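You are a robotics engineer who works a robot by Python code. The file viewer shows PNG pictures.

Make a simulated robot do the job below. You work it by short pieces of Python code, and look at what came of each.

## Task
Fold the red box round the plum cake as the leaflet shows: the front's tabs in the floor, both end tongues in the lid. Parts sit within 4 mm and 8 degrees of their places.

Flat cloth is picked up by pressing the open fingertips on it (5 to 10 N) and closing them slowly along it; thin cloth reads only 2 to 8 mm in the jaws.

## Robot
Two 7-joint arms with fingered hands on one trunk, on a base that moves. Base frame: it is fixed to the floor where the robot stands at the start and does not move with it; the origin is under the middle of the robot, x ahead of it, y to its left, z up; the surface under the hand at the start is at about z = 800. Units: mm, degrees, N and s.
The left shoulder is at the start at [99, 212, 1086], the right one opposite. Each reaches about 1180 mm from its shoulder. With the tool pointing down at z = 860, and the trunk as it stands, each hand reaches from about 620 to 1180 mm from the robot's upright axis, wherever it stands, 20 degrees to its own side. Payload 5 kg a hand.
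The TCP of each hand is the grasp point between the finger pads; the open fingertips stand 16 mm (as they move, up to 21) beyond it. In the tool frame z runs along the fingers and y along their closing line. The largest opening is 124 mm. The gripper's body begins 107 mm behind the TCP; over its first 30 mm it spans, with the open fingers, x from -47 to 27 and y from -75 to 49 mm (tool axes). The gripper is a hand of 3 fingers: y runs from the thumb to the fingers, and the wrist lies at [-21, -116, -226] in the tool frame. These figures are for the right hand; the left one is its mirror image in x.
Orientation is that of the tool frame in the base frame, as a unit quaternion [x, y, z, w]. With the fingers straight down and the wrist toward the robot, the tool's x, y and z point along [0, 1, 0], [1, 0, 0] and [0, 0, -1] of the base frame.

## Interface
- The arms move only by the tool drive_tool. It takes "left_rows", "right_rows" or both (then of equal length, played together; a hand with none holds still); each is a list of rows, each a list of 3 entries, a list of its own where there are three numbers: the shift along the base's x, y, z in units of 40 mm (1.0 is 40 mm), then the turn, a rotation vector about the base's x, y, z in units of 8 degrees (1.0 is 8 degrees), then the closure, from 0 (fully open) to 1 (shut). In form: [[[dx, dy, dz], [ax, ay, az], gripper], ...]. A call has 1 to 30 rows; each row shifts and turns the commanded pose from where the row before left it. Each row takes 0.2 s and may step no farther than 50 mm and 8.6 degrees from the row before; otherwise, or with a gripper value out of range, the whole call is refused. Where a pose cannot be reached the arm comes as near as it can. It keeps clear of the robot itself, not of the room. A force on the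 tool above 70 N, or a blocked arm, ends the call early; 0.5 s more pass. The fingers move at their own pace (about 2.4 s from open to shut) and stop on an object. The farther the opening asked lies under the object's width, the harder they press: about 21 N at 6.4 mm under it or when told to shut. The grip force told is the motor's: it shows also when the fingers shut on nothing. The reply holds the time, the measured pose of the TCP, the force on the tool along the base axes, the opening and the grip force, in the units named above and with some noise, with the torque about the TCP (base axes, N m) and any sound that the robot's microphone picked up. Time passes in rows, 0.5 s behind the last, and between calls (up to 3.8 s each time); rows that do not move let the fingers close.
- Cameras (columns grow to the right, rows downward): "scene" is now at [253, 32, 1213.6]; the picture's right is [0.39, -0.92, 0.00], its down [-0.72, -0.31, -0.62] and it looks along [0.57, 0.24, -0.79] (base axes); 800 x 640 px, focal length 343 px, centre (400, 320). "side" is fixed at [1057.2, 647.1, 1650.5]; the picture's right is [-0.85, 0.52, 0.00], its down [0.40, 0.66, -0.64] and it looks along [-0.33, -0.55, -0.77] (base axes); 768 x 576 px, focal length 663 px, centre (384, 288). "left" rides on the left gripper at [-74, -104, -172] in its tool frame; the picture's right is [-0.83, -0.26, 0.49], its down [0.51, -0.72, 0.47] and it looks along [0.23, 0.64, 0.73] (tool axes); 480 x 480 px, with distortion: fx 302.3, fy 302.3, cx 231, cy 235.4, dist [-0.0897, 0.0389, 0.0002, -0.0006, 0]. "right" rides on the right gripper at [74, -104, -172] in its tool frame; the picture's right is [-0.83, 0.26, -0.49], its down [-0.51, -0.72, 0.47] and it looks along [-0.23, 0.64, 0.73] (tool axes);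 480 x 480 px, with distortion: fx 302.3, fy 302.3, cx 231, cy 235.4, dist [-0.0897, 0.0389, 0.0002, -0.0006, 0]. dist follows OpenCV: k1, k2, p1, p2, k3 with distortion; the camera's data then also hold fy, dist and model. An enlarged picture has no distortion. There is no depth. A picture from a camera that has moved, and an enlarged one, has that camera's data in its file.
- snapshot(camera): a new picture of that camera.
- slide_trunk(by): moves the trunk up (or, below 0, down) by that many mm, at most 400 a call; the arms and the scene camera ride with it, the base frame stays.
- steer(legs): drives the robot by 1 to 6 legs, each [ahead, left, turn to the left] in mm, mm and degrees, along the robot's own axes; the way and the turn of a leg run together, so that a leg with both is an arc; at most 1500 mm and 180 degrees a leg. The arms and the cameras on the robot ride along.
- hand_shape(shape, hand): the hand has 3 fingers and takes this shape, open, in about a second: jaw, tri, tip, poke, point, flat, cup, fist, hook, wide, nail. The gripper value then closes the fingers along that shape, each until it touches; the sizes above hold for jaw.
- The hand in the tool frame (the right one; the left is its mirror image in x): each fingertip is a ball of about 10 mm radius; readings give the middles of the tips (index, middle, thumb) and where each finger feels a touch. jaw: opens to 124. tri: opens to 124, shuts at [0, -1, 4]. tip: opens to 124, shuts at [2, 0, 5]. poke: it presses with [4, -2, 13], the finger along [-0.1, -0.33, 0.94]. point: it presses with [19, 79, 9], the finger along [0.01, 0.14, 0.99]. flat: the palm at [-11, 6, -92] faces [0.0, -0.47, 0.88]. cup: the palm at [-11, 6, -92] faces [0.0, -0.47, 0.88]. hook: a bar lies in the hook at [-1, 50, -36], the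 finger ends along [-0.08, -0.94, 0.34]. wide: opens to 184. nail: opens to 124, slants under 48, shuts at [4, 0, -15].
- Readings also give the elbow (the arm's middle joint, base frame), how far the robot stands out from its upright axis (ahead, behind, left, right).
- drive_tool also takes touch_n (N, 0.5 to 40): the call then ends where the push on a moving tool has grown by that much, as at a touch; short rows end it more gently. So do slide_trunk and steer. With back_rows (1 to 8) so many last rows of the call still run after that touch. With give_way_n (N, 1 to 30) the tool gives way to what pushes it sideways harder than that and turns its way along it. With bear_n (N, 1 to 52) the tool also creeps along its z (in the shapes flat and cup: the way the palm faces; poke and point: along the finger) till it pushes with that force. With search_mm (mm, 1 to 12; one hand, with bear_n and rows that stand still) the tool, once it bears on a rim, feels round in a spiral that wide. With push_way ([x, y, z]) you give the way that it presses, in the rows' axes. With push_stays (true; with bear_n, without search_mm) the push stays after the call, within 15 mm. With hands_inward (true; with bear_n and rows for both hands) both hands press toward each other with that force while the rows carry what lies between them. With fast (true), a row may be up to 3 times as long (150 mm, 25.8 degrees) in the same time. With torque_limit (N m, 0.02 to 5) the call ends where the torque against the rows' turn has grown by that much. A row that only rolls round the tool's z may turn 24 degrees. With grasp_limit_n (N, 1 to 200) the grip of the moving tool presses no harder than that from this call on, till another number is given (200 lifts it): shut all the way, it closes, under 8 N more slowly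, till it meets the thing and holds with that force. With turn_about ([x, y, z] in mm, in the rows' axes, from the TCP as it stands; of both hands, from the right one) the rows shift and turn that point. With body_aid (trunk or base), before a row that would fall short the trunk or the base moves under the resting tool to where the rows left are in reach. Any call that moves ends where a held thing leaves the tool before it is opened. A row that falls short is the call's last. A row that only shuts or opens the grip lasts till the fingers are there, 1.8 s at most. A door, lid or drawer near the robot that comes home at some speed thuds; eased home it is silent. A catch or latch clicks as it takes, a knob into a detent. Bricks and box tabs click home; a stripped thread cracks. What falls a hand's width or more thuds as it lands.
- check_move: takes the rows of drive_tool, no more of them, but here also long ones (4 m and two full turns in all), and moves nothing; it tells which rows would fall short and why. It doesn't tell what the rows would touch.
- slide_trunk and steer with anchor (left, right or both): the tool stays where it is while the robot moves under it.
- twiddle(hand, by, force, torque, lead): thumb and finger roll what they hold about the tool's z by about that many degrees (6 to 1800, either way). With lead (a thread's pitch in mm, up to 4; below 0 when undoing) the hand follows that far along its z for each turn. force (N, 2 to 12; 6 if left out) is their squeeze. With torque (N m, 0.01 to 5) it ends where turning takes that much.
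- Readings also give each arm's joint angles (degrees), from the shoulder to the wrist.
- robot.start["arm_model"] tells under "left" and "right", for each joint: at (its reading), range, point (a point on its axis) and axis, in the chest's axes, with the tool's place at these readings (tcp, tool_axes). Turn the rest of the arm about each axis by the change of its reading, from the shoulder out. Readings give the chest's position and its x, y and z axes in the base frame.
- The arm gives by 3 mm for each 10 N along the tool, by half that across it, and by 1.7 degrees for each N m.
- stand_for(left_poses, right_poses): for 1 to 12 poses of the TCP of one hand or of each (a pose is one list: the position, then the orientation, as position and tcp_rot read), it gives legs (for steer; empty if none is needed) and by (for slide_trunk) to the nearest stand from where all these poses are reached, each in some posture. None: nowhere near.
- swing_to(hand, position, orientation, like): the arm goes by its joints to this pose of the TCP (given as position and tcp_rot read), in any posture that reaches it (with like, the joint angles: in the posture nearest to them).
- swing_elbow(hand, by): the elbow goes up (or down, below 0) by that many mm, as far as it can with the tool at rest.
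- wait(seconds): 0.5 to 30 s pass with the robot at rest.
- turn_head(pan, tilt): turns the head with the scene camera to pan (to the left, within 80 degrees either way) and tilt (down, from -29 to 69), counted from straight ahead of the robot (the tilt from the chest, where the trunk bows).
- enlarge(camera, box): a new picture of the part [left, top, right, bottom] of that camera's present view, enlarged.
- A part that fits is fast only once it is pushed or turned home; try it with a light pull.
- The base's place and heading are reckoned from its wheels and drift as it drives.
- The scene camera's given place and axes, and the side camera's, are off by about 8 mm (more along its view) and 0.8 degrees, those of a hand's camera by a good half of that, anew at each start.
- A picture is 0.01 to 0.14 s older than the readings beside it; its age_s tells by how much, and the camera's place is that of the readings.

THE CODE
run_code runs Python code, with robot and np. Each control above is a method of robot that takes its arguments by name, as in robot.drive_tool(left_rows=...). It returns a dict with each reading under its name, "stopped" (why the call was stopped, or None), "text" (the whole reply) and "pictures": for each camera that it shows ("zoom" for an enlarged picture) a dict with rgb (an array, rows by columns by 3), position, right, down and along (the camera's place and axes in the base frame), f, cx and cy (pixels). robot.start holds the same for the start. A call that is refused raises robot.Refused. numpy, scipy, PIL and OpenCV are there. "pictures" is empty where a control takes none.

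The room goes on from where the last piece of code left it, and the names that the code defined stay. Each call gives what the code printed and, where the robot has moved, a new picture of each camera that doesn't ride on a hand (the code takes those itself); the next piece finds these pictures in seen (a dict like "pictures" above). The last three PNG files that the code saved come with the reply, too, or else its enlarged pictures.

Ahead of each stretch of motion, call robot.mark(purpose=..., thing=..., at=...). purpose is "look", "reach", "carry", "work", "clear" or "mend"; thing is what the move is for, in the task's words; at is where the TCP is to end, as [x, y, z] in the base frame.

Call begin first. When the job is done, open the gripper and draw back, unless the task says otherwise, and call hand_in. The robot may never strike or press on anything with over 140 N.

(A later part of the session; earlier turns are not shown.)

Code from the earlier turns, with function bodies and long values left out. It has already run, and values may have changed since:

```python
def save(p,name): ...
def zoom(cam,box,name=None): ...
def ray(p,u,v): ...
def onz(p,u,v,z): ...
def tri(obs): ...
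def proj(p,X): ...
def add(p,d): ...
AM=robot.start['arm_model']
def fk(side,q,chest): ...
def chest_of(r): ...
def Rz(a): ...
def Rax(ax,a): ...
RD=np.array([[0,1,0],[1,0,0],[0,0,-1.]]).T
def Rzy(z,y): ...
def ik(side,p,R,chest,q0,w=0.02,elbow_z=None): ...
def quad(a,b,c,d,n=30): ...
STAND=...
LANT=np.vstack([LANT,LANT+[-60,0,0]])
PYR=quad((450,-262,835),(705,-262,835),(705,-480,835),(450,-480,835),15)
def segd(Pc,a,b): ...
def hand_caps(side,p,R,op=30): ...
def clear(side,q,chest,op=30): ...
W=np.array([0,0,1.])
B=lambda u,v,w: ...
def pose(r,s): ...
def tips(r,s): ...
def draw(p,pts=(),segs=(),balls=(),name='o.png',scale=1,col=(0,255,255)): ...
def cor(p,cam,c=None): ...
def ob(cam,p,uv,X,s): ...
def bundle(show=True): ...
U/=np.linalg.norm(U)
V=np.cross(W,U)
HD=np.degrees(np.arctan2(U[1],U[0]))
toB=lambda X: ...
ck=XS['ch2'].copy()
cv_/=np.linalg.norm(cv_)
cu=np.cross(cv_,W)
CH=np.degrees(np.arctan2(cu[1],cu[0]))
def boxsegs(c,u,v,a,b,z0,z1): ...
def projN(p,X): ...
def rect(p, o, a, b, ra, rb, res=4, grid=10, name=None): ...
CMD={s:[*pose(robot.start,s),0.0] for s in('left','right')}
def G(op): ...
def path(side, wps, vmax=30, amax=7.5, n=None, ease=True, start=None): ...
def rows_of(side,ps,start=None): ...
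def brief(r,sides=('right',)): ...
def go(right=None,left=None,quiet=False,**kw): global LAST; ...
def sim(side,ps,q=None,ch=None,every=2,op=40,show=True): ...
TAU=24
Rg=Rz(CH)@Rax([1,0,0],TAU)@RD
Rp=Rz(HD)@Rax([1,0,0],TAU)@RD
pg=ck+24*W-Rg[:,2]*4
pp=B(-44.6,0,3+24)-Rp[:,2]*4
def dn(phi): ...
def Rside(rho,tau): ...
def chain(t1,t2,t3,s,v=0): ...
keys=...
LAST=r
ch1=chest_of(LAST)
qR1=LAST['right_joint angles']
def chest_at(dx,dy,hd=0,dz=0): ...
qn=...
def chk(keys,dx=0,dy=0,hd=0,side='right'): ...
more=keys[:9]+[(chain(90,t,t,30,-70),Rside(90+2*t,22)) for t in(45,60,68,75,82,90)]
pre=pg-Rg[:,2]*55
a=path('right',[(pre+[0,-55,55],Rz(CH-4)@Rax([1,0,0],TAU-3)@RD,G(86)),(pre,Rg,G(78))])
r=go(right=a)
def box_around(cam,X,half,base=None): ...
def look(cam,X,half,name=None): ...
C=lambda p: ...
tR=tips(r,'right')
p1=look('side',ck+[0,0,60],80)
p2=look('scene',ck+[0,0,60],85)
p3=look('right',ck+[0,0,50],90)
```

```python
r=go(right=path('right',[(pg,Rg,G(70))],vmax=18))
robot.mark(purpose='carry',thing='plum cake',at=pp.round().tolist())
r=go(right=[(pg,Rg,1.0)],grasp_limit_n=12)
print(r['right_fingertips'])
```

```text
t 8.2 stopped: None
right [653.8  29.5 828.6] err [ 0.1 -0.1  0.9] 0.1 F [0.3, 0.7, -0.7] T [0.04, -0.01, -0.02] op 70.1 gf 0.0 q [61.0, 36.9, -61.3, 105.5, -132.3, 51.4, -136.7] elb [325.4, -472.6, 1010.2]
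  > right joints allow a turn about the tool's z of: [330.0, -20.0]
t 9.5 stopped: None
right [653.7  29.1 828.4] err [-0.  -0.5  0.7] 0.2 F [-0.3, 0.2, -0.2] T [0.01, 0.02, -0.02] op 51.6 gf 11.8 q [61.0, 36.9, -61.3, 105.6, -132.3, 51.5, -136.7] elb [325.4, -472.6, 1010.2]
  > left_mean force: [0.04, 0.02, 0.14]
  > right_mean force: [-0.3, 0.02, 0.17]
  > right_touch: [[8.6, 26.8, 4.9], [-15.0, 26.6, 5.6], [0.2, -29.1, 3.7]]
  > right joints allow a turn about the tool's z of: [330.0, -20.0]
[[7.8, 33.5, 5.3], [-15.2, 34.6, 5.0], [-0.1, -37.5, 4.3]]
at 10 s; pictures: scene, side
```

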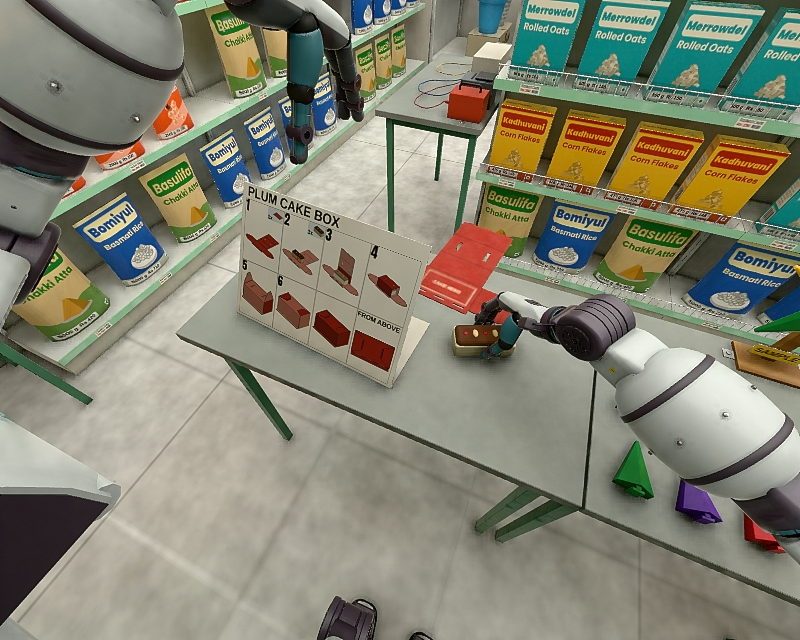

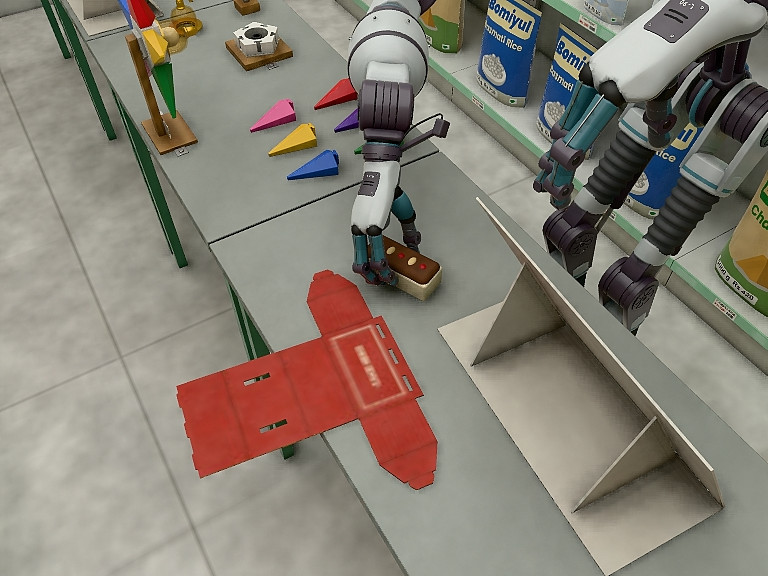

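```python
c=path('right',[(pg+[8,0,22],Rg,1),((pg+pp)/2+[22,-25,36],Rz(5)@Rax([1,0,0],TAU)@RD,1),(pp+10*W,Rp,1)],vmax=26)
r=go(right=c+[c[-1]]*3)
ct=B(-44.6,0,3)
p1=look('side',ct+[0,0,40],80);p2=look('scene',ct+[0,0,40],85);p3=look('right',ct+[0,0,30],95)
for p,n in((p1,'a'),(p2,'b'),(p3,'c')):
    draw(C(p),segs=boxsegs(ct+10*W,U,V,26,64,0,38),pts=[B(-102.3,-80,3),B(-102.3,80,3),B(0.6,78.7,3)],name=n+'.png')
```

```text
t 12.6 stopped: None
right [793.1 155.8 842.3] err [-0.7 -0.7  1.6] 0.2 F [0.7, -0.6, -2.8] T [-0.04, 0.04, 0.01] op 49.7 gf 12.1 q [64.7, 12.8, -58.4, 86.4, -162.5, 65.9, -104.1] elb [398.8, -288.2, 980.9]
  > left_mean force: [-0.3, -0.58, 0.12]
  > right_mean force: [0.12, 0.15, -2.42]
  > right_touch: [[7.9, 26.4, 4.9], [-16.0, 27.1, 4.4], [-0.1, -29.5, 4.5]]
  > right joints allow a turn about the tool's z of: [150.0, -50.0]
at 13 s; pictures: scene, side, a.png, b.png, c.png
```

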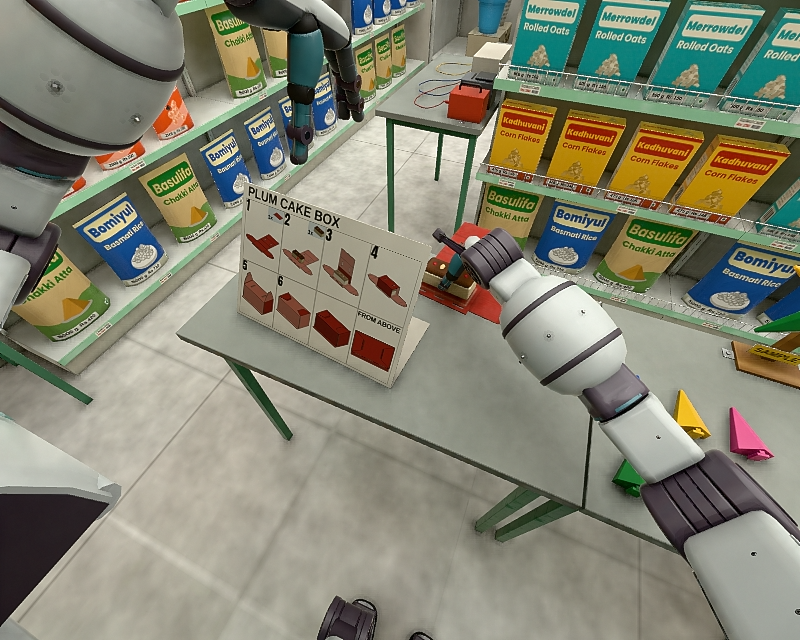

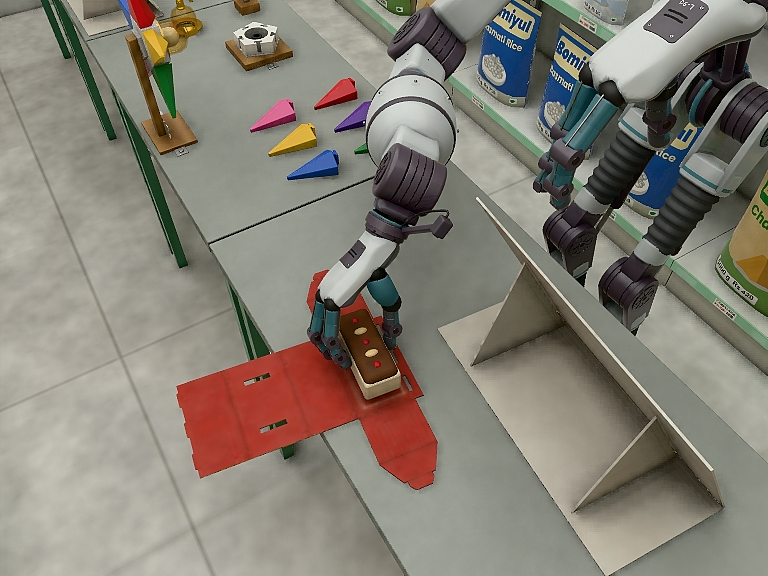

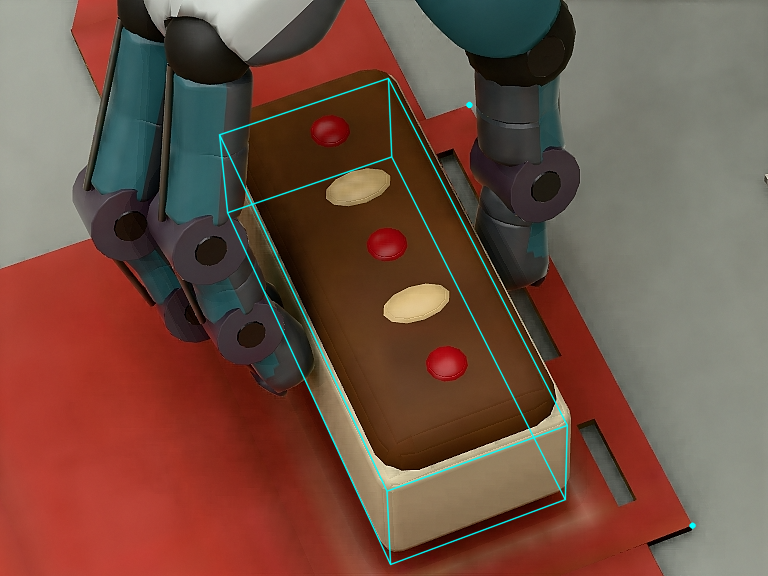

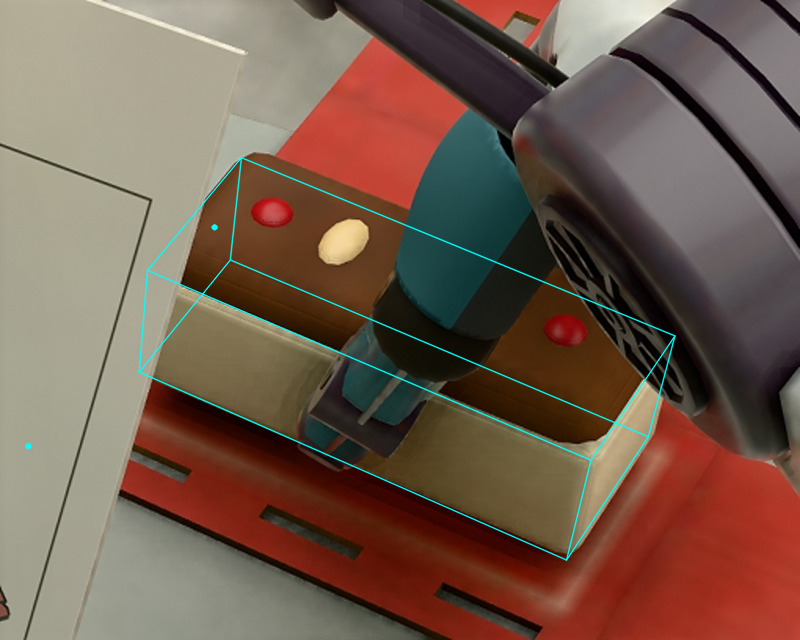

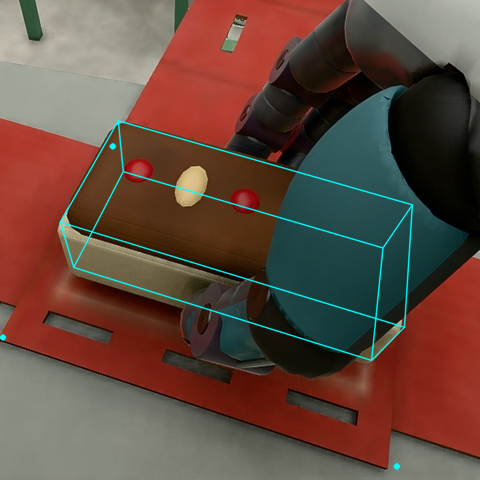

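```python
cr=tri([(C(p1),330,130),(C(p2),565,330)]);cl=tri([(C(p1),447,363),(C(p2),272,212)])
print(toB(cr[0]),cr[1],toB(cl[0]),cl[1])
mid=toB((cr[0]+cl[0])/2);d=toB(cl[0])-toB(cr[0]);yaw=np.degrees(np.arctan2(-d[0],d[1]));print(mid,yaw)
dz=mid[2]-53.8
off=(-44.7-mid[0])*U+(0.5-mid[1])*V
pp2=CMD['right'][0]+off-(dz+0.5)*W;Rp2=Rz(-yaw)@Rp
assert np.linalg.norm(off)<6 and 8<dz<15
r=go(right=path('right',[(CMD['right'][0]+off-dz*0.6*W,Rp2,1),(pp2,Rp2,1)],n=4)+[(pp2,Rp2,1)]*3)
```

```text
[-45.2 -43.1  64.3] 0.27623391052743024 [-45.7  41.   63.5] 0.14390959725107175
[-45.5  -1.   63.9] 0.3551777923325988
t 14.1 stopped: None
right [794.1 157.2 831.8] err [-0.7 -0.7  1.8] 0.3 F [0.8, -0.1, 0.7] T [0.0, -0.06, -0.03] op 49.7 gf 11.6 q [66.4, 13.6, -62.1, 85.3, -162.1, 64.2, -100.7] elb [401.9, -291.4, 993.6]
  > left_mean force: [-0.06, 0.25, 0.0]
  > right_mean force: [0.83, -0.88, -0.1]
  > right_touch: [[8.1, 27.3, 4.9], [-15.3, 27.1, 4.9], [0.5, -28.9, 3.5]]
  > right joints allow a turn about the tool's z of: [150.0, -50.0]
at 14 s; pictures: scene, side
```

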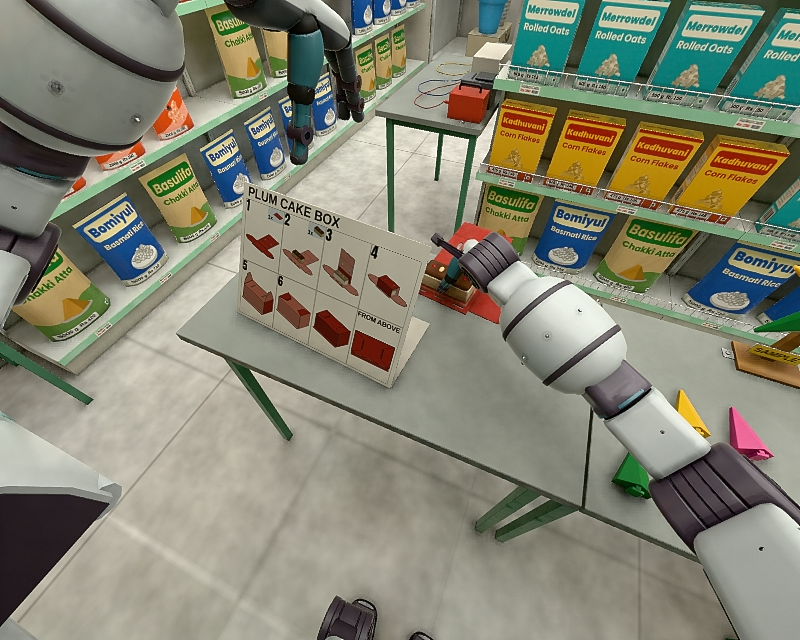

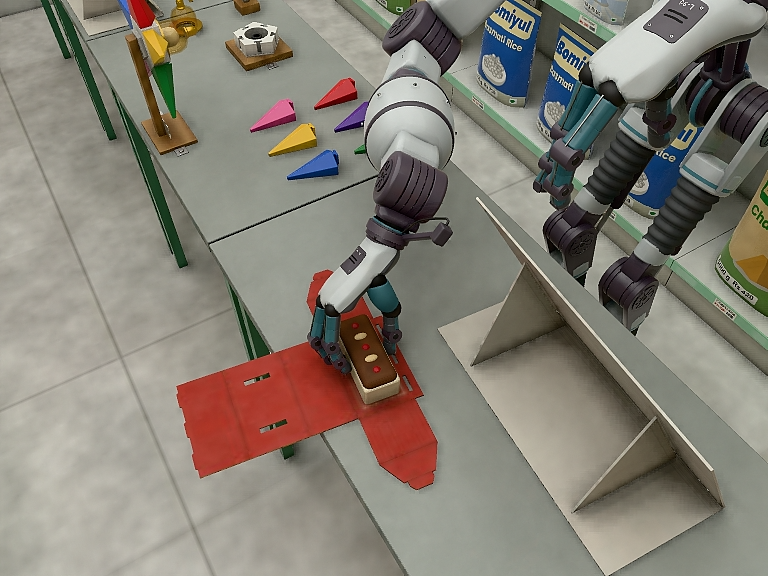

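```python
robot.mark(purpose='clear',thing='plum cake',at=B(10,-90,105).round().tolist())
p0,R0=CMD['right'][:2]
a=[(p0,R0,G(70))]*2+path('right',[(p0-R0[:,2]*45,R0,G(72)),(B(0,-85,100),Rz(HD-6)@Rax([1,0,0],30)@RD,G(50))],start=(p0,R0,G(70)),vmax=26)
r=go(right=a)
p1=look('side',ct+[0,0,30],70);p2=look('scene',ct+[0,0,30],85)
for p,n in((p1,'a'),(p2,'b')):
    draw(C(p),segs=boxsegs(ct,U,V,26,64,0,38),pts=[B(-102.3,-80,3),B(-102.3,80,3),B(0.6,78.7,3)],name=n+'.png')
```

```text
t 17.4 stopped: None
right [826.1  67.7 901.4] err [0.4 0.2 1.4] 0.1 F [0.7, -0.2, 0.8] T [-0.03, 0.03, 0.05] op 48.6 gf 0.1 q [67.0, 21.9, -55.8, 92.0, -156.7, 64.4, -99.1] elb [395.1, -361.7, 1009.1]
  > right joints allow a turn about the tool's z of: [330.0, -50.0]
at 17 s; pictures: scene, side, a.png, b.png
```

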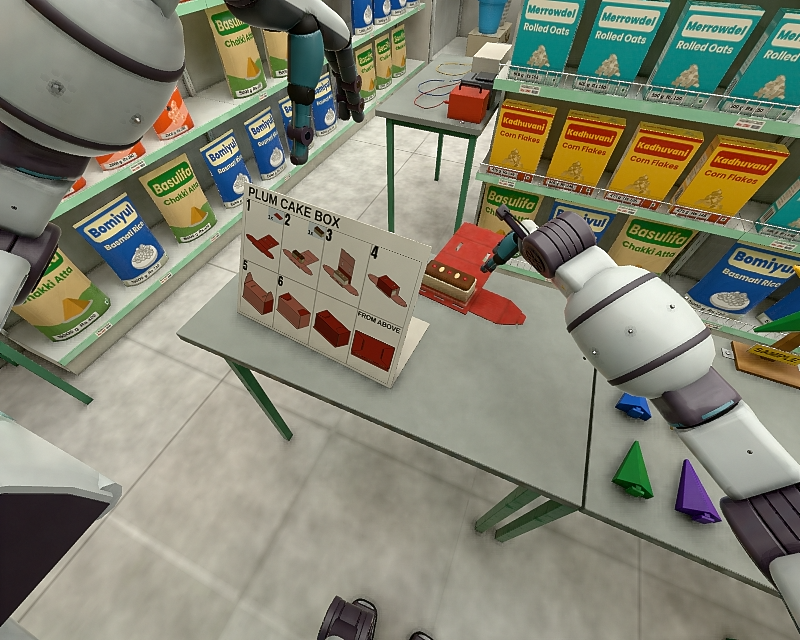

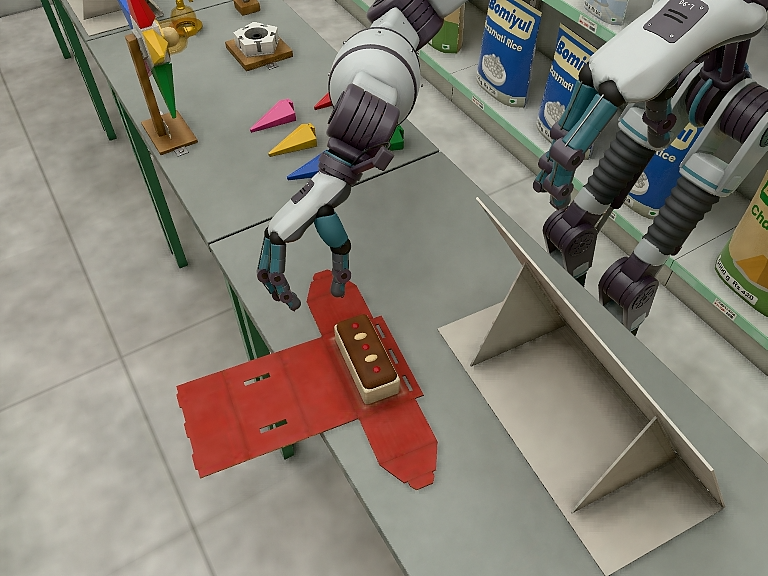

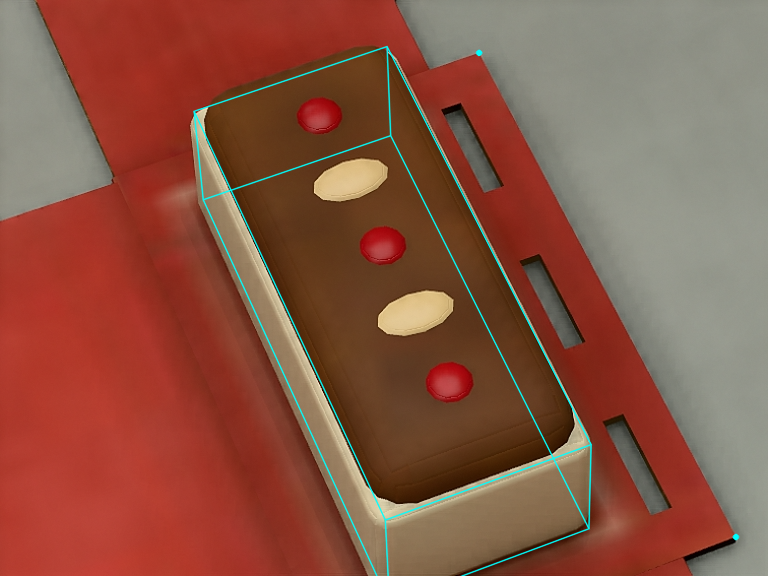

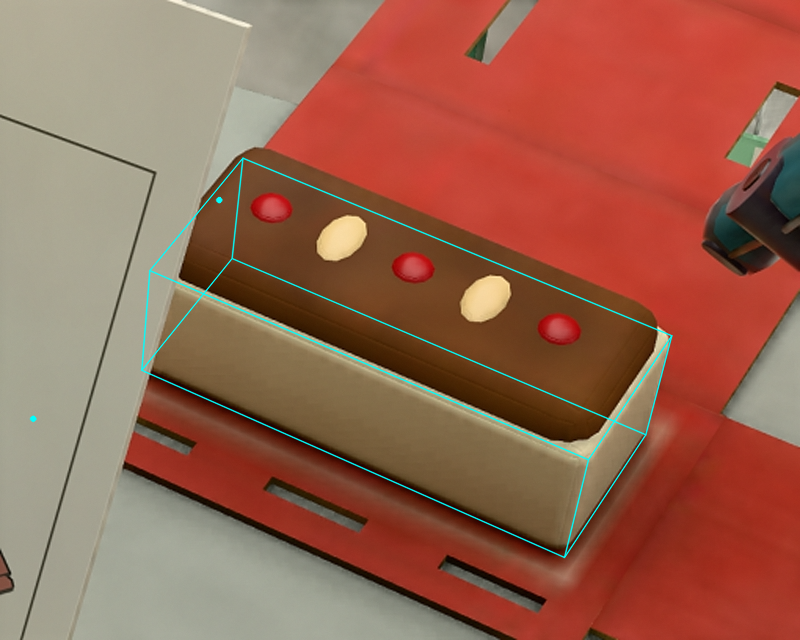

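```python
def clear(side,q,chest,op=30):
    p,R,pts,_=fk(side,q,chest); caps=hand_caps(side,p,R,op)
    a,b,_r=caps['wrist'];caps['wrist']=(a,b,62)
    d=pts[3]-pts[5];d/=np.linalg.norm(d)
    caps['upper']=(pts[1],pts[3],65);caps['fore']=(pts[3],pts[5],48);caps['bulge']=(pts[5]+d*150,pts[5]+d*180,80);caps['elbow']=(pts[3],pts[3]+1e-3,70)
    out={}
    for nm,Pc in (('stand',STAND),('lant',LANT),('pyr',PYR)):
        out[nm]=min((round(segd(Pc,a,b)-r),k) for k,(a,b,r) in caps.items())
    def td(a,b,r):
        X=a+np.linspace(0,1,8)[:,None]*(b-a);dx=np.maximum(0,np.maximum(400-X[:,0],X[:,0]-902));return np.hypot(dx,np.maximum(0,X[:,2]-800)).min()-r
    out['table']=min((round(td(a,b,r)),k) for k,(a,b,r) in caps.items() if k not in('thumb2','fing1','thumb1'))
    return out,pts[3]
st=(np.array([655.9,-227.1,1056.8]),RD,0)
a=path('right',[(pre+[0,-55,55],Rz(CH-4)@Rax([1,0,0],TAU-3)@RD,G(86)),(pre,Rg,G(78))],start=st)
print(sim('right',a,q=qR1,ch=ch1,show=False).round(1),'real 63.9 39.4 -59.4 108.0 -127.8 54.4 -137.4')
def wide(side):
    return AM[side]['range']
import copy
AM0=copy.deepcopy(AM)
AM['right']['range'][4]=[-720,720];AM['right']['range'][6]=[-720,720]
for st_ in [(90,0,0),(90,-100,0)]:
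  ch=chest_at(*st_)
  for ez in(980,1060,1150,1280):
    q=np.array([73,29,-75,71,-10,84,-30.]);out=[]
    for t in range(0,91,5):
        p,R=chain(90,t,t,27,-72),Rside(90+2*t,16)
        q,e=ik('right',p,R,ch,q,w=0.005,elbow_z=ez)
        if t%15==0 or t>75:
            c,el=clear('right',q,ch);out.append(f"{t}:{q[4:].round().astype(int)} {min(v[0] for v in c.values())}")
    print(st_,ez,' '.join(out))
AM=copy.deepcopy(AM0)
```

```text
[  63.7   39.2  -59.   107.9 -127.5   54.7 -137.9] real 63.9 39.4 -59.4 108.0 -127.8 54.4 -137.4
(90, 0, 0) 980 0:[-48 101  -8] 46 15:[-60  95 -27] 75 30:[-74  85 -43] 75 45:[-91  70 -55] 78 60:[-112   52  -64] 58 75:[-144   31  -62] 40 80:[-160   25  -55] 35 85:[-182   20  -42] 25 90:[-212   19  -21] 8
(90, 0, 0) 1060 0:[-17  91 -22] 46 15:[-38  83 -37] 56 30:[-57  71 -49] 65 45:[-79  56 -57] 78 60:[-108   39  -57] 58 75:[-158   24  -35] 40 80:[-183   23  -19] 35 85:[-208   25   -3] 30 90:[-228   29    9] 24
(90, 0, 0) 1150 0:[ 11  90 -38] 46 15:[-15  77 -50] 46 30:[-38  61 -59] 50 45:[-64  43 -63] 78 60:[-105   25  -50] 58 75:[-184   22    3] 40 80:[-206   27   17] 35 85:[-221   34   24] 30 90:[-232   42   27] 24
(90, 0, 0) 1280 0:[ 46 100 -55] 46 15:[ 21  78 -73] 65 30:[ -5  53 -82] 53 45:[-27  28 -87] 74 60:[-119    5  -20] 58 75:[-215   31   54] 40 80:[-221   41   54] 35 85:[-224   52   52] 31 90:[-228   59   46] 25
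(90, -100, 0) 980 0:[-56  98  -8] 46 15:[-64  91 -26] 71 30:[-78  80 -40] 74 45:[-96  65 -50] 75 60:[-120   49  -54] 58 75:[-157   34  -46] 40 80:[-174   30  -38] 35 85:[-193   28  -28] 23 90:[-214   28  -15] 6
(90, -100, 0) 1060 0:[-17  86 -23] 46 15:[-38  78 -37] 40 30:[-59  65 -46] 46 45:[-83  51 -50] 75 60:[-117   37  -44] 58 75:[-169   30  -20] 40 80:[-188   30  -10] 35 85:[-206   33    0] 30 90:[-221   37    7] 24
(90, -100, 0) 1150 0:[ 15  86 -39] 46 15:[-13  71 -50] 31 30:[-38  55 -57] 32 45:[-67  38 -55] 59 60:[-118   25  -32] 58 75:[-185   29   10] 40 80:[-201   34   18] 35 85:[-213   41   23] 30 90:[-222   48   25] 24
(90, -100, 0) 1280 0:[ 52  96 -54] 46 15:[ 28  74 -73] 54 30:[  1  48 -82] 40 45:[-26  23 -82] 57 60:[-153    9   20] 58 75:[-205   35   53] 40 80:[-210   45   53] 35 85:[-213   56   52] 31 90:[-217   62   45] 25
at 17 s; pictures: none, as the robot has not moved
```

```python
def swing_sim(side,q,ch,dz):
    p,R,pts,_=fk(side,q,ch);z0=pts[3][2]
    for z in np.linspace(z0,z0+dz,8)[1:]: q,e=ik(side,p,R,ch,q,w=0.003,elbow_z=z)
    return q
def simlist(side,ps,q,ch,op=20):
    out=[]
    for p,R,*_ in ps:
        q,e=ik(side,p,R,ch,q,w=0.01);c,el=clear(side,q,ch,op);out.append((q,e,el,min(c.values())))
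    return out
def showl(out,idx=None):
    for i in (idx or range(len(out))):
        q,e,el,c=out[i];print('   ',i,'e%.1f'%e,q.round().astype(int),el.round().astype(int),c)
for st_ in [(100,0,0),(110,-100,0)]:
    ch=chest_at(*st_);q=np.array(LAST['right_joint angles']);p0,R0,*_=fk('right',q,ch)
    a=path('right',[(B(125,-110,25),Rside(200,20),1),(B(125,-100,-22),Rside(175,0),1),(B(125,-68,-22),Rside(170,0),1),(B(105,-68,80),Rside(135,5),1),(B(25,-70,150),Rside(95,15),1),(chain(90,0,0,27,-72),Rside(90,16),1)],start=(p0,R0,1))
    o=simlist('right',a,q,ch);print(st_);showl(o,list(range(0,len(o),3))+[len(o)-1]);qv=o[-1][0]
    for dz in(0,150,250,330,400):
        q=swing_sim('right',qv,ch,dz)
        ps=[(chain(90,t,t,27,-72),Rside(90+2*t,16)) for t in np.arange(0,91,3)]
        o=simlist('right',ps,q,ch);print('  swing',dz,min(x[3] for x in o));showl(o,[0,15,20,25,30])
```

```text
(100, 0, 0)
    0 e0.0 [  67   22  -55   91 -154   64  -99] [ 496 -363 1009] (104, 'elbow')
    3 e0.0 [  66   22  -51   87 -144   65  -99] [ 495 -363 1008] (103, 'elbow')
    6 e0.0 [  66   21  -46   81 -132   66 -100] [ 494 -358 1004] (94, 'palm')
    9 e0.0 [  65   19  -41   72 -119   68 -101] [ 494 -342  997] (65, 'palm')
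    12 e0.0 [  64   15  -35   59 -106   72 -101] [ 497 -316  990] (33, 'palm')
    15 e0.0 [  62   13  -31   53 -101   73  -91] [ 490 -297  977] (4, 'palm')
    18 e0.0 [  61    9  -30   50 -101   72  -73] [ 487 -272  969] (-12, 'palm')
    21 e0.0 [ 69   6 -29  40 -95  87 -62] [ 529 -246 1012] (-18, 'palm')
    24 e0.0 [ 73   5 -26  35 -87 100 -48] [ 550 -235 1041] (34, 'palm')
    27 e0.0 [ 71   4 -22  36 -79 108 -34] [ 540 -228 1026] (61, 'palm')
    30 e0.0 [ 65   3 -18  43 -71 111 -17] [ 511 -226  989] (46, 'cam')
    33 e0.0 [ 60   3 -15  54 -65 109  -4] [ 480 -229  958] (39, 'cam')
    34 e0.0 [ 58   3 -14  58 -64 108  -1] [ 472 -229  950] (46, 'cam')
  swing 0 (-19, 'bulge')
    0 e0.0 [ 58   3 -14  58 -64 108  -1] [ 472 -229  950] (46, 'cam')
    15 e0.0 [  46   16  -26   99 -106   88  -58] [ 379 -326  900] (26, 'elbow')
    20 e0.0 [  39   19  -29  108 -123   72  -75] [ 324 -352  882] (41, 'elbow')
    25 e0.0 [  31   21  -32  110 -137   49  -93] [ 268 -366  868] (23, 'bulge')
    30 e0.0 [  29   23  -37  105 -146   20 -111] [ 244 -382  868] (-19, 'bulge')
  swing 150 (-19, 'bulge')
    0 e0.0 [ 83  24 -85  58  -4  88 -30] [ 554 -372 1100] (46, 'cam')
    15 e0.0 [ 90  40 -94  99 -61  39 -64] [ 517 -492 1171] (75, 'bulge')
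    20 e0.0 [  90   42 -100  108 -107   22  -45] [ 506 -505 1170] (58, 'palm')
    25 e0.0 [  67   42  -81  110 -159   25  -36] [ 432 -506 1052] (40, 'palm')
    30 e0.0 [  34   29  -46  105 -163   16  -86] [ 279 -422  895] (-19, 'bulge')
  swing 250 (24, 'wrist')
    0 e0.0 [  99   20 -122   58   26   92  -46] [ 599 -347 1200] (46, 'cam')
    15 e0.0 [ 114   32 -128   99  -14   25  -97] [ 571 -444 1312] (74, 'bulge')
    20 e0.0 [ 115   32 -134  108  -27   -4 -109] [ 573 -440 1316] (58, 'palm')
    25 e0.0 [ 112   28 -139  110  -36  -33 -124] [ 585 -416 1289] (40, 'palm')
    30 e0.0 [ 104   25 -141  105  -49  -56 -139] [ 590 -391 1230] (24, 'wrist')
  swing 330 (24, 'wrist')
    0 e0.0 [ 108   12 -146   58   46   99  -56] [ 621 -294 1254] (46, 'cam')
    15 e0.0 [ 122   25 -141   99   18   25 -123] [ 590 -396 1371] (78, 'palm')
    20 e0.0 [ 113   33 -131  108    4   -4 -141] [ 568 -449 1304] (58, 'palm')
    25 e0.0 [  98   37 -121  110  -21  -25 -152] [ 538 -477 1206] (40, 'palm')
    30 e0.0 [  87   37 -116  105  -51  -40 -157] [ 515 -472 1132] (24, 'wrist')
  swing 400 (24, 'wrist')
    0 e0.0 [ 108   12 -146   58   46   99  -56] [ 621 -294 1254] (46, 'cam')
    15 e0.0 [ 122   25 -141   99   18   25 -123] [ 590 -396 1371] (78, 'palm')
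    20 e0.0 [ 113   33 -131  108    4   -4 -141] [ 568 -449 1304] (58, 'palm')
    25 e0.0 [  98   37 -121  110  -21  -25 -152] [ 538 -477 1206] (40, 'palm')
    30 e0.0 [  87   37 -116  105  -51  -40 -157] [ 515 -472 1132] (24, 'wrist')
(110, -100, 0)
    0 e0.0 [  67   21  -55   91 -154   65  -99] [ 507 -458 1008] (67, 'bulge')
    3 e0.0 [  67   19  -52   86 -146   66  -98] [ 511 -442 1005] (60, 'bulge')
    6 e0.0 [  66   16  -48   80 -135   67  -97] [ 513 -421  998] (52, 'bulge')
    9 e0.0 [  65   13  -42   71 -124   68  -96] [ 513 -393  990] (46, 'bulge')
    12 e0.0 [  64    8  -36   59 -112   70  -96] [ 512 -360  982] (34, 'palm')
    15 e0.0 [  62    6  -32   53 -108   69  -86] [ 501 -339  969] (4, 'palm')
    18 e0.0 [  61    2  -30   49 -107   69  -70] [ 498 -311  964] (-12, 'palm')
    21 e0.0 [  68   -1  -28   39 -100   83  -59] [ 538 -285 1010] (-18, 'palm')
    24 e0.0 [ 72  -3 -24  34 -93  96 -46] [ 558 -275 1039] (34, 'palm')
    27 e0.0 [ 70  -4 -19  35 -85 103 -33] [ 548 -267 1025] (61, 'palm')
    30 e0.0 [ 64  -5 -15  42 -78 107 -17] [ 518 -262  989] (46, 'cam')
    33 e0.0 [ 59  -5 -13  53 -73 105  -5] [ 486 -259  957] (39, 'cam')
    34 e0.0 [ 58  -5 -12  57 -72 105  -2] [ 478 -258  950] (45, 'elbow')
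  swing 0 (-31, 'bulge')
    0 e0.0 [ 58  -5 -12  57 -72 105  -2] [ 478 -258  950] (45, 'elbow')
    15 e0.0 [  47    8  -30   97 -113   86  -54] [ 400 -357  893] (6, 'elbow')
    20 e0.0 [  41   12  -36  105 -131   70  -69] [ 356 -390  875] (17, 'elbow')
    25 e0.0 [  35   15  -41  107 -149   48  -83] [ 308 -411  861] (13, 'bulge')
    30 e0.0 [  30   14  -41  102 -163   22 -100] [ 266 -406  848] (-31, 'bulge')
  swing 150 (22, 'bulge')
    0 e0.0 [ 84  17 -89  57  -2  82 -31] [ 582 -414 1100] (39, 'bulge')
    15 e0.0 [  98   29 -105   97  -57   29  -59] [ 585 -514 1207] (48, 'bulge')
    20 e0.0 [ 123   10 -146  105  -51  -18  -66] [ 631 -376 1385] (58, 'palm')
    25 e0.0 [ 117    9 -146  107  -29  -43 -114] [ 638 -368 1329] (40, 'palm')
    30 e0.0 [ 107    8 -146  102  -37  -64 -136] [ 635 -361 1250] (24, 'wrist')
  swing 250 (24, 'wrist')
    0 e0.0 [ 100   12 -124   57   31   86  -48] [ 624 -382 1200] (41, 'fore')
    15 e0.0 [ 115   21 -130   97   -4   19 -100] [ 618 -458 1323] (58, 'bulge')
    20 e0.0 [ 115   20 -133  105  -15  -11 -112] [ 621 -448 1320] (58, 'palm')
    25 e0.0 [ 112   16 -138  107  -26  -39 -125] [ 629 -417 1290] (40, 'palm')
    30 e0.0 [ 105   11 -143  102  -38  -62 -140] [ 631 -383 1235] (24, 'wrist')
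  swing 330 (24, 'wrist')
    0 e0.0 [ 107    5 -146   57   51   94  -56] [ 638 -330 1251] (46, 'cam')
    15 e0.0 [ 121   15 -139   97   28   20 -126] [ 626 -416 1370] (71, 'bulge')
    20 e0.0 [ 111   23 -127  105   12  -10 -144] [ 613 -473 1288] (58, 'palm')
    25 e0.0 [  99   26 -121  107  -14  -33 -153] [ 593 -491 1198] (40, 'palm')
    30 e0.0 [  90   24 -121  102  -42  -48 -159] [ 576 -479 1133] (24, 'wrist')
  swing 400 (24, 'wrist')
    0 e0.0 [ 107    5 -146   57   51   94  -56] [ 638 -330 1251] (46, 'cam')
    15 e0.0 [ 121   15 -139   97   28   20 -126] [ 626 -416 1370] (71, 'bulge')
    20 e0.0 [ 111   23 -127  105   12  -10 -144] [ 613 -473 1288] (58, 'palm')
    25 e0.0 [  99   26 -121  107  -14  -33 -153] [ 593 -491 1198] (40, 'palm')
    30 e0.0 [  90   24 -121  102  -42  -48 -159] [ 576 -479 1133] (24, 'wrist')
at 17 s; pictures: none, as the robot has not moved
```

```python
robot.mark(purpose='reach',thing='back of the red box',at=B(152,-68,-22).round().tolist())
r=robot.steer(legs=[[120,-70,0]]);LAST=r;print(r['text'])
for s in CMD: CMD[s][:2]=pose(r,s)
tR=tips(r,'right')
p1=look('side',tR.mean(0),70);p2=look('scene',ct+[0,0,10],110);p3=look('left',ct+[0,0,0],130)
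draw(C(p1),balls=[(t,10) for t in tR],name='a.png')
for p,n in((p2,'b'),(p3,'c')):
    draw(C(p),segs=boxsegs(ct,U,V,26,64,0,38),pts=[B(-102.3,-80,3),B(-102.3,80,3),B(0.6,78.7,3),B(0.6,-78.7,3)],name=n+'.png')
```

```text
time: 19.3
left_position: [715.8, 253.3, 1230.6]
left_tcp_rot: [0.707, 0.707, -0.001, -0.001]
left_contact_force: [0.1, -0.5, 0.9]
left_wrist_torque: [-0.02, -0.01, -0.01]
left_opening: 123.6
left_gripper_force: 0.1
left_shape: jaw
left_fingertips: [[-8.5, 71.7, 3.5], [15.9, 71.0, 4.7], [-0.4, -72.1, 1.7]]
left_joint angles: [72.1, 58.3, -20.7, 126.8, 63.1, -105.4, 43.1]
left_elbow: [393.5, 543.8, 1175.7]
right_position: [940.8, 0.1, 900.4]
right_tcp_rot: [0.763, 0.592, 0.206, -0.158]
right_contact_force: [0.1, -0.2, 0.3]
right_wrist_torque: [-0.03, -0.02, -0.02]
right_opening: 49.9
right_gripper_force: 0.1
right_shape: jaw
right_fingertips: [[9.2, 34.7, 4.9], [-14.8, 35.1, 4.9], [0.1, -35.4, 4.0]]
right_joint angles: [66.9, 21.9, -55.8, 92.0, -156.9, 64.3, -99.0]
right_elbow: [511.9, -430.1, 1010.6]
trunk travel left (down, up): [-495.0, 68.0]
robot x, y, heading: [117.2, -66.3, 0.0]
stands out: [898.0, 260.0, 709.0, 455.0]
chest position: [146.8, -68.9, 1314.6]
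chest axes: [[0.9384, 0.0005, -0.3455], [-0.0006, 1.0, -0.0001], [0.3455, 0.0003, 0.9384]]
head pan, tilt: [23.0, 51.9]
at 19 s; pictures: scene, side, a.png, b.png, c.png
```

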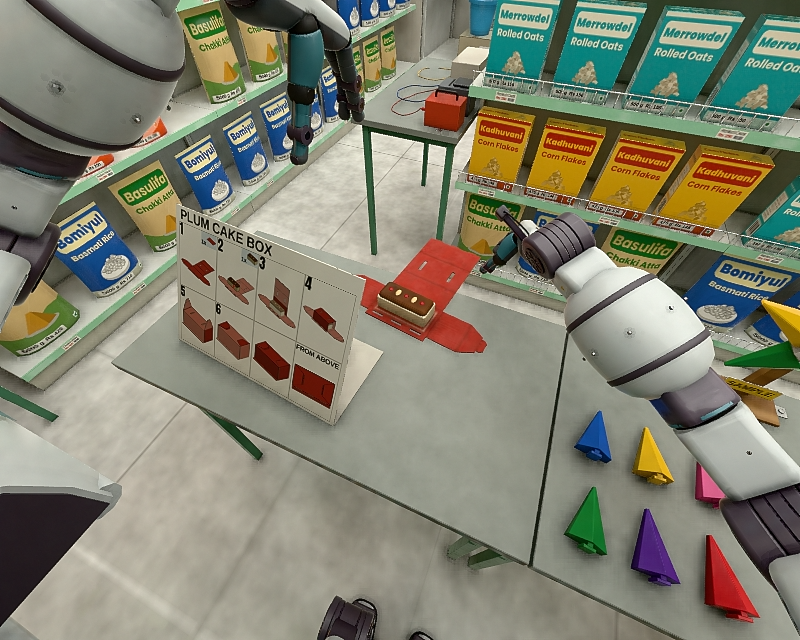

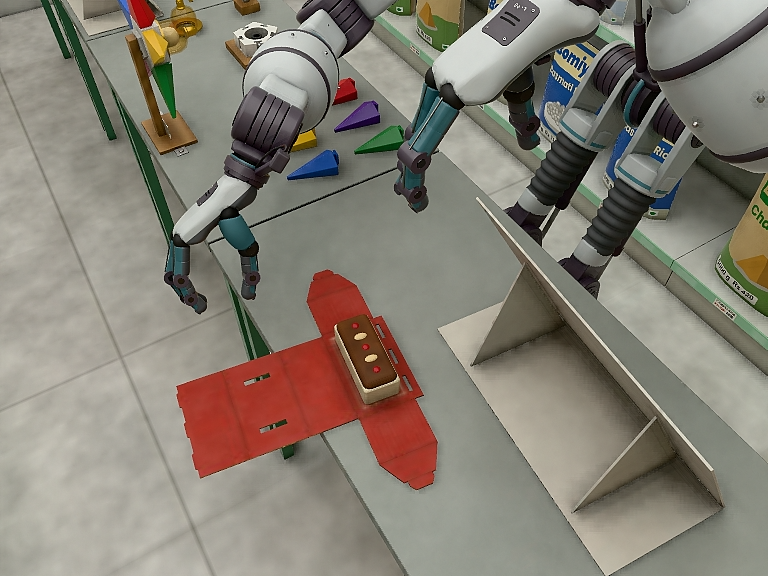

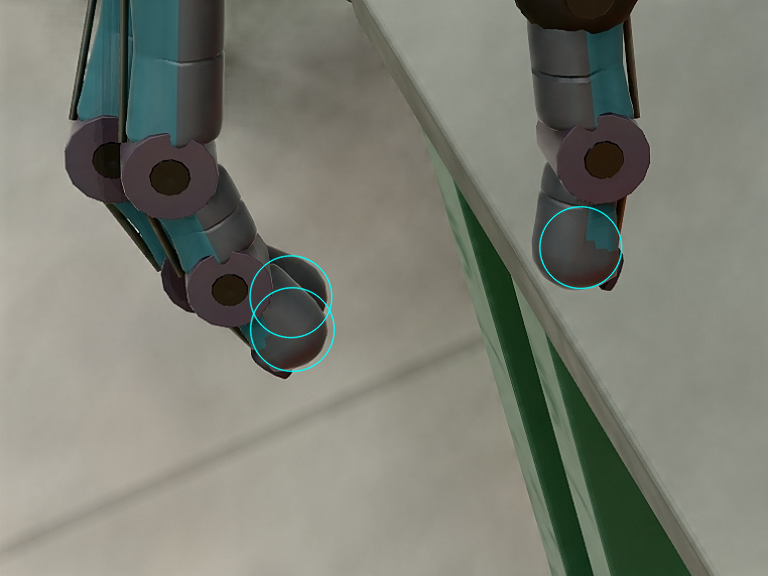

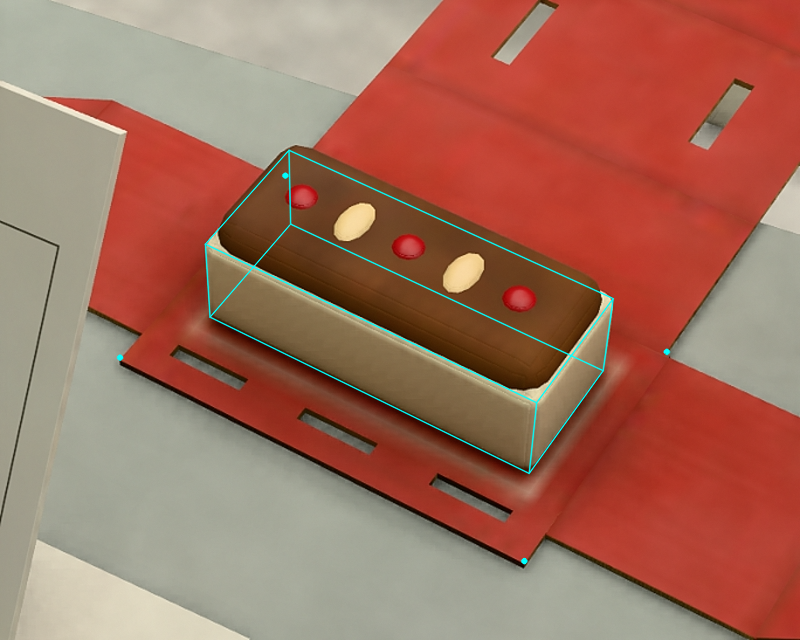

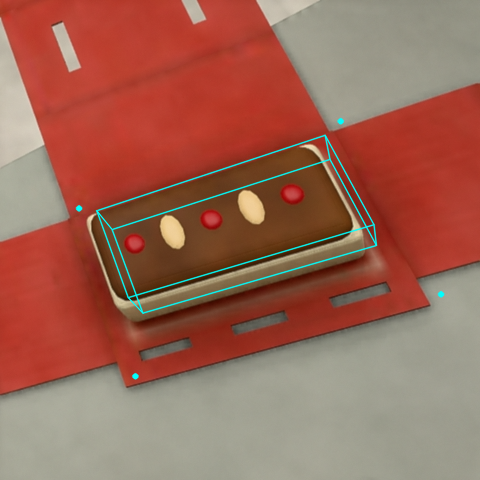

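```python
ob('side',p1,(288,329),tR[0],3);ob('side',p1,(575,248),tR[2],3)
ob('left',p3,(127,385),'nL',1);ob('left',p3,(429,305),'nR',1);ob('left',p3,(69,218),'hL',1);ob('left',p3,(330,132),'hR',1)
ob('scene',p2,(524,561),'nR',1.5);ob('scene',p2,(119,359),'nL',1.5);ob('scene',p2,(667,352),'hR',1.5)
tL0=tips(robot.start,'left');ob('left',h0_left,(252,419),tL0[2],3)
XS=bundle();print(toB(XS['nR']),toB(XS['nL']),toB(XS['hR']),toB(XS['hL']))
TC=np.array([[8,10,5],[-16,10,5],[0,-11,4.]])
def probe(phi,rho,tau,r=150,v=-72):
    R=Rside(rho,tau);d,n=dn(phi);h=((TC@R.T)@n).max()+11.5
    return (B(0,v,1.5)+r*d-(h+0.5)*n,R,0.97)
s0=probe(-2,180,5)
ap=path('right',[(s0[0]-V*42+W*35,Rside(195,12),0.9),(s0[0]-V*30,Rside(182,6),0.97),s0],vmax=25)
lift=[probe(f,180-90*np.clip((f-8)/82,0,1),5+11*f/90) for f in np.arange(3,90.1,3)]
o=simlist('right',ap+lift,np.array(LAST['right_joint angles']),chest_of(LAST),op=0);print(len(ap));showl(o,range(0,len(o),2))
print(robot.check_move(right_rows=rows_of('right',ap[1::2]+lift[::2]))['text'])
```

```text
side tabcorner [-0.  -3.2]
right tabcorner [-0.9 -2.7]
{'side': [-0.3, 0.75, -0.36, 0.09, -0.18, 0.08], 'scene': [0.64, 1.11, 9.87, -0.11, 0.22, -0.49], 'right': [1.74, 2.15, -2.01, -0.14, 0.14, -0.05], 'left': [3.6, -4.98, -0.55, 0.07, 0.17, -0.01]} dz 0.28635915453211763 cost 23.894372996217303
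[-102.9  -79.8    3.3] [-102.9   79.8    3.3] [ -0.2 -78.6   3.3] [-0.3 78.7  3.2]
19
    0 e0.0 [  67   21  -55   91 -154   64  -99] [ 512 -428 1010] (89, 'bulge')
    2 e0.0 [  67   21  -52   88 -148   65  -97] [ 513 -422 1009] (79, 'bulge')
    4 e0.0 [  66   19  -49   84 -141   66  -96] [ 514 -412 1005] (68, 'bulge')
    6 e0.0 [  65   17  -45   78 -132   66  -95] [ 513 -398  998] (58, 'bulge')
    8 e0.0 [  64   15  -41   72 -124   67  -94] [ 510 -381  990] (50, 'bulge')
    10 e0.0 [  63   12  -36   64 -116   67  -93] [ 508 -360  981] (45, 'bulge')
    12 e0.0 [  62    9  -32   56 -109   68  -93] [ 507 -338  976] (35, 'palm')
    14 e0.0 [  63    7  -30   48 -105   69  -91] [ 510 -317  976] (21, 'palm')
    16 e0.0 [  63    4  -29   43 -104   69  -86] [ 516 -299  981] (13, 'flange')
    18 e0.0 [  65    2  -29   41 -105   68  -84] [ 524 -280  989] (15, 'flange')
    20 e0.0 [  65    3  -30   43 -105   70  -83] [ 527 -285  992] (25, 'palm')
    22 e0.0 [  67    2  -29   41 -104   74  -80] [ 536 -283 1003] (27, 'palm')
    24 e0.0 [  69    2  -29   39 -102   79  -76] [ 548 -278 1018] (24, 'palm')
    26 e0.0 [  71    1  -28   36 -100   83  -72] [ 559 -273 1032] (23, 'palm')
    28 e0.0 [ 73   0 -27  33 -98  88 -69] [ 567 -268 1045] (25, 'palm')
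    30 e0.0 [ 75  -1 -27  29 -96  92 -66] [ 576 -259 1061] (28, 'palm')
    32 e0.0 [ 77  -2 -26  24 -94  96 -63] [ 585 -251 1076] (33, 'palm')
    34 e0.0 [ 79  -3 -24  20 -92  99 -60] [ 591 -244 1088] (39, 'palm')
    36 e0.0 [ 79  -3 -23  19 -90 102 -56] [ 592 -240 1092] (47, 'palm')
    38 e0.0 [ 78  -3 -21  21 -88 105 -49] [ 587 -242 1082] (57, 'palm')
    40 e0.0 [ 75  -3 -19  25 -85 108 -41] [ 577 -245 1063] (67, 'palm')
    42 e0.0 [ 72  -3 -17  31 -82 109 -33] [ 562 -247 1040] (76, 'palm')
    44 e0.0 [ 68  -3 -15  36 -79 110 -24] [ 544 -247 1015] (79, 'cam')
    46 e0.0 [ 64  -3 -13  42 -76 109 -16] [ 523 -246  990] (50, 'cam')
    48 e0.0 [ 60  -4 -12  48 -73 109  -8] [ 499 -242  965] (20, 'cam')
every row is in reach
right fingertips at the last pose, as now bent (base frame): [[826.0, 88.0, 942.0], [823.0, 81.0, 965.0], [894.0, 74.0, 954.0]]
at 19 s; pictures: scene, side
```

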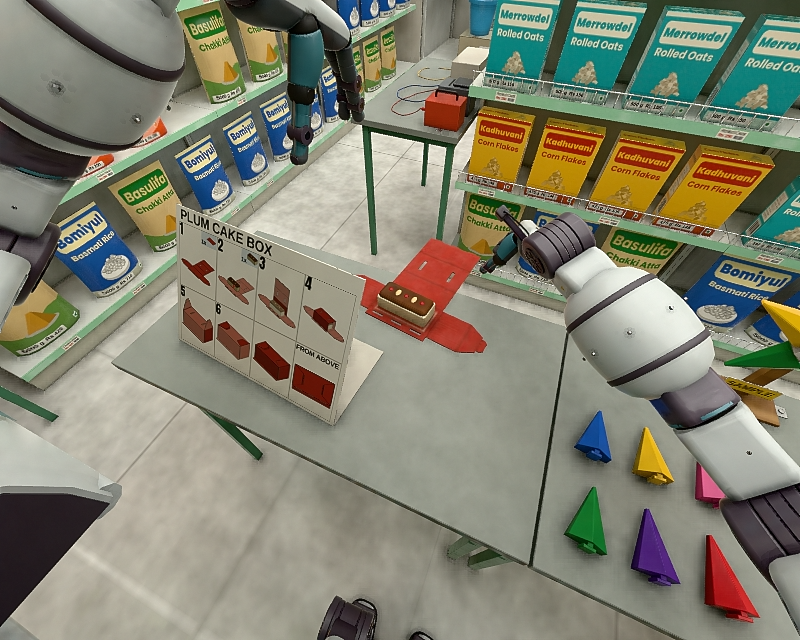

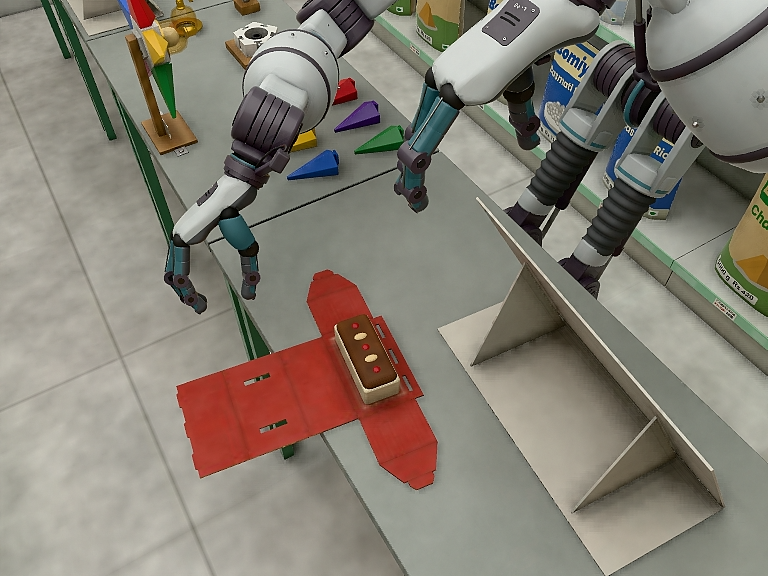

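```python
robot.mark(purpose='reach',thing='back of the red box',at=s0[0].round().tolist())
r=go(right=ap)
print(r['right_fingertips'])
tR=tips(r,'right')
p1=look('side',tR.mean(0)+[0,-60,20],130);p2=look('right',tR.mean(0),70)
draw(C(p1),balls=[(t,10) for t in tR],name='a.png');draw(C(p2),balls=[(t,10) for t in tR],name='b.png')
```

```text
t 23.6 stopped: None
right [975.2  57.6 773.7] err [ 0.1 -0.9  0.4] 0.2 F [0.9, 0.2, -0.2] T [-0.03, -0.02, 0.01] op 4.8 gf 0.2 q [65.1, 3.1, -31.7, 41.3, -102.7, 67.8, -83.9] elb [524.0, -284.5, 990.0]
  > right joints allow a turn about the tool's z of: [20.0, -70.0]
[[7.8, 11.0, 5.6], [-16.0, 10.7, 3.6], [-0.5, -12.3, 2.6]]
at 24 s; pictures: scene, side, a.png, b.png
```

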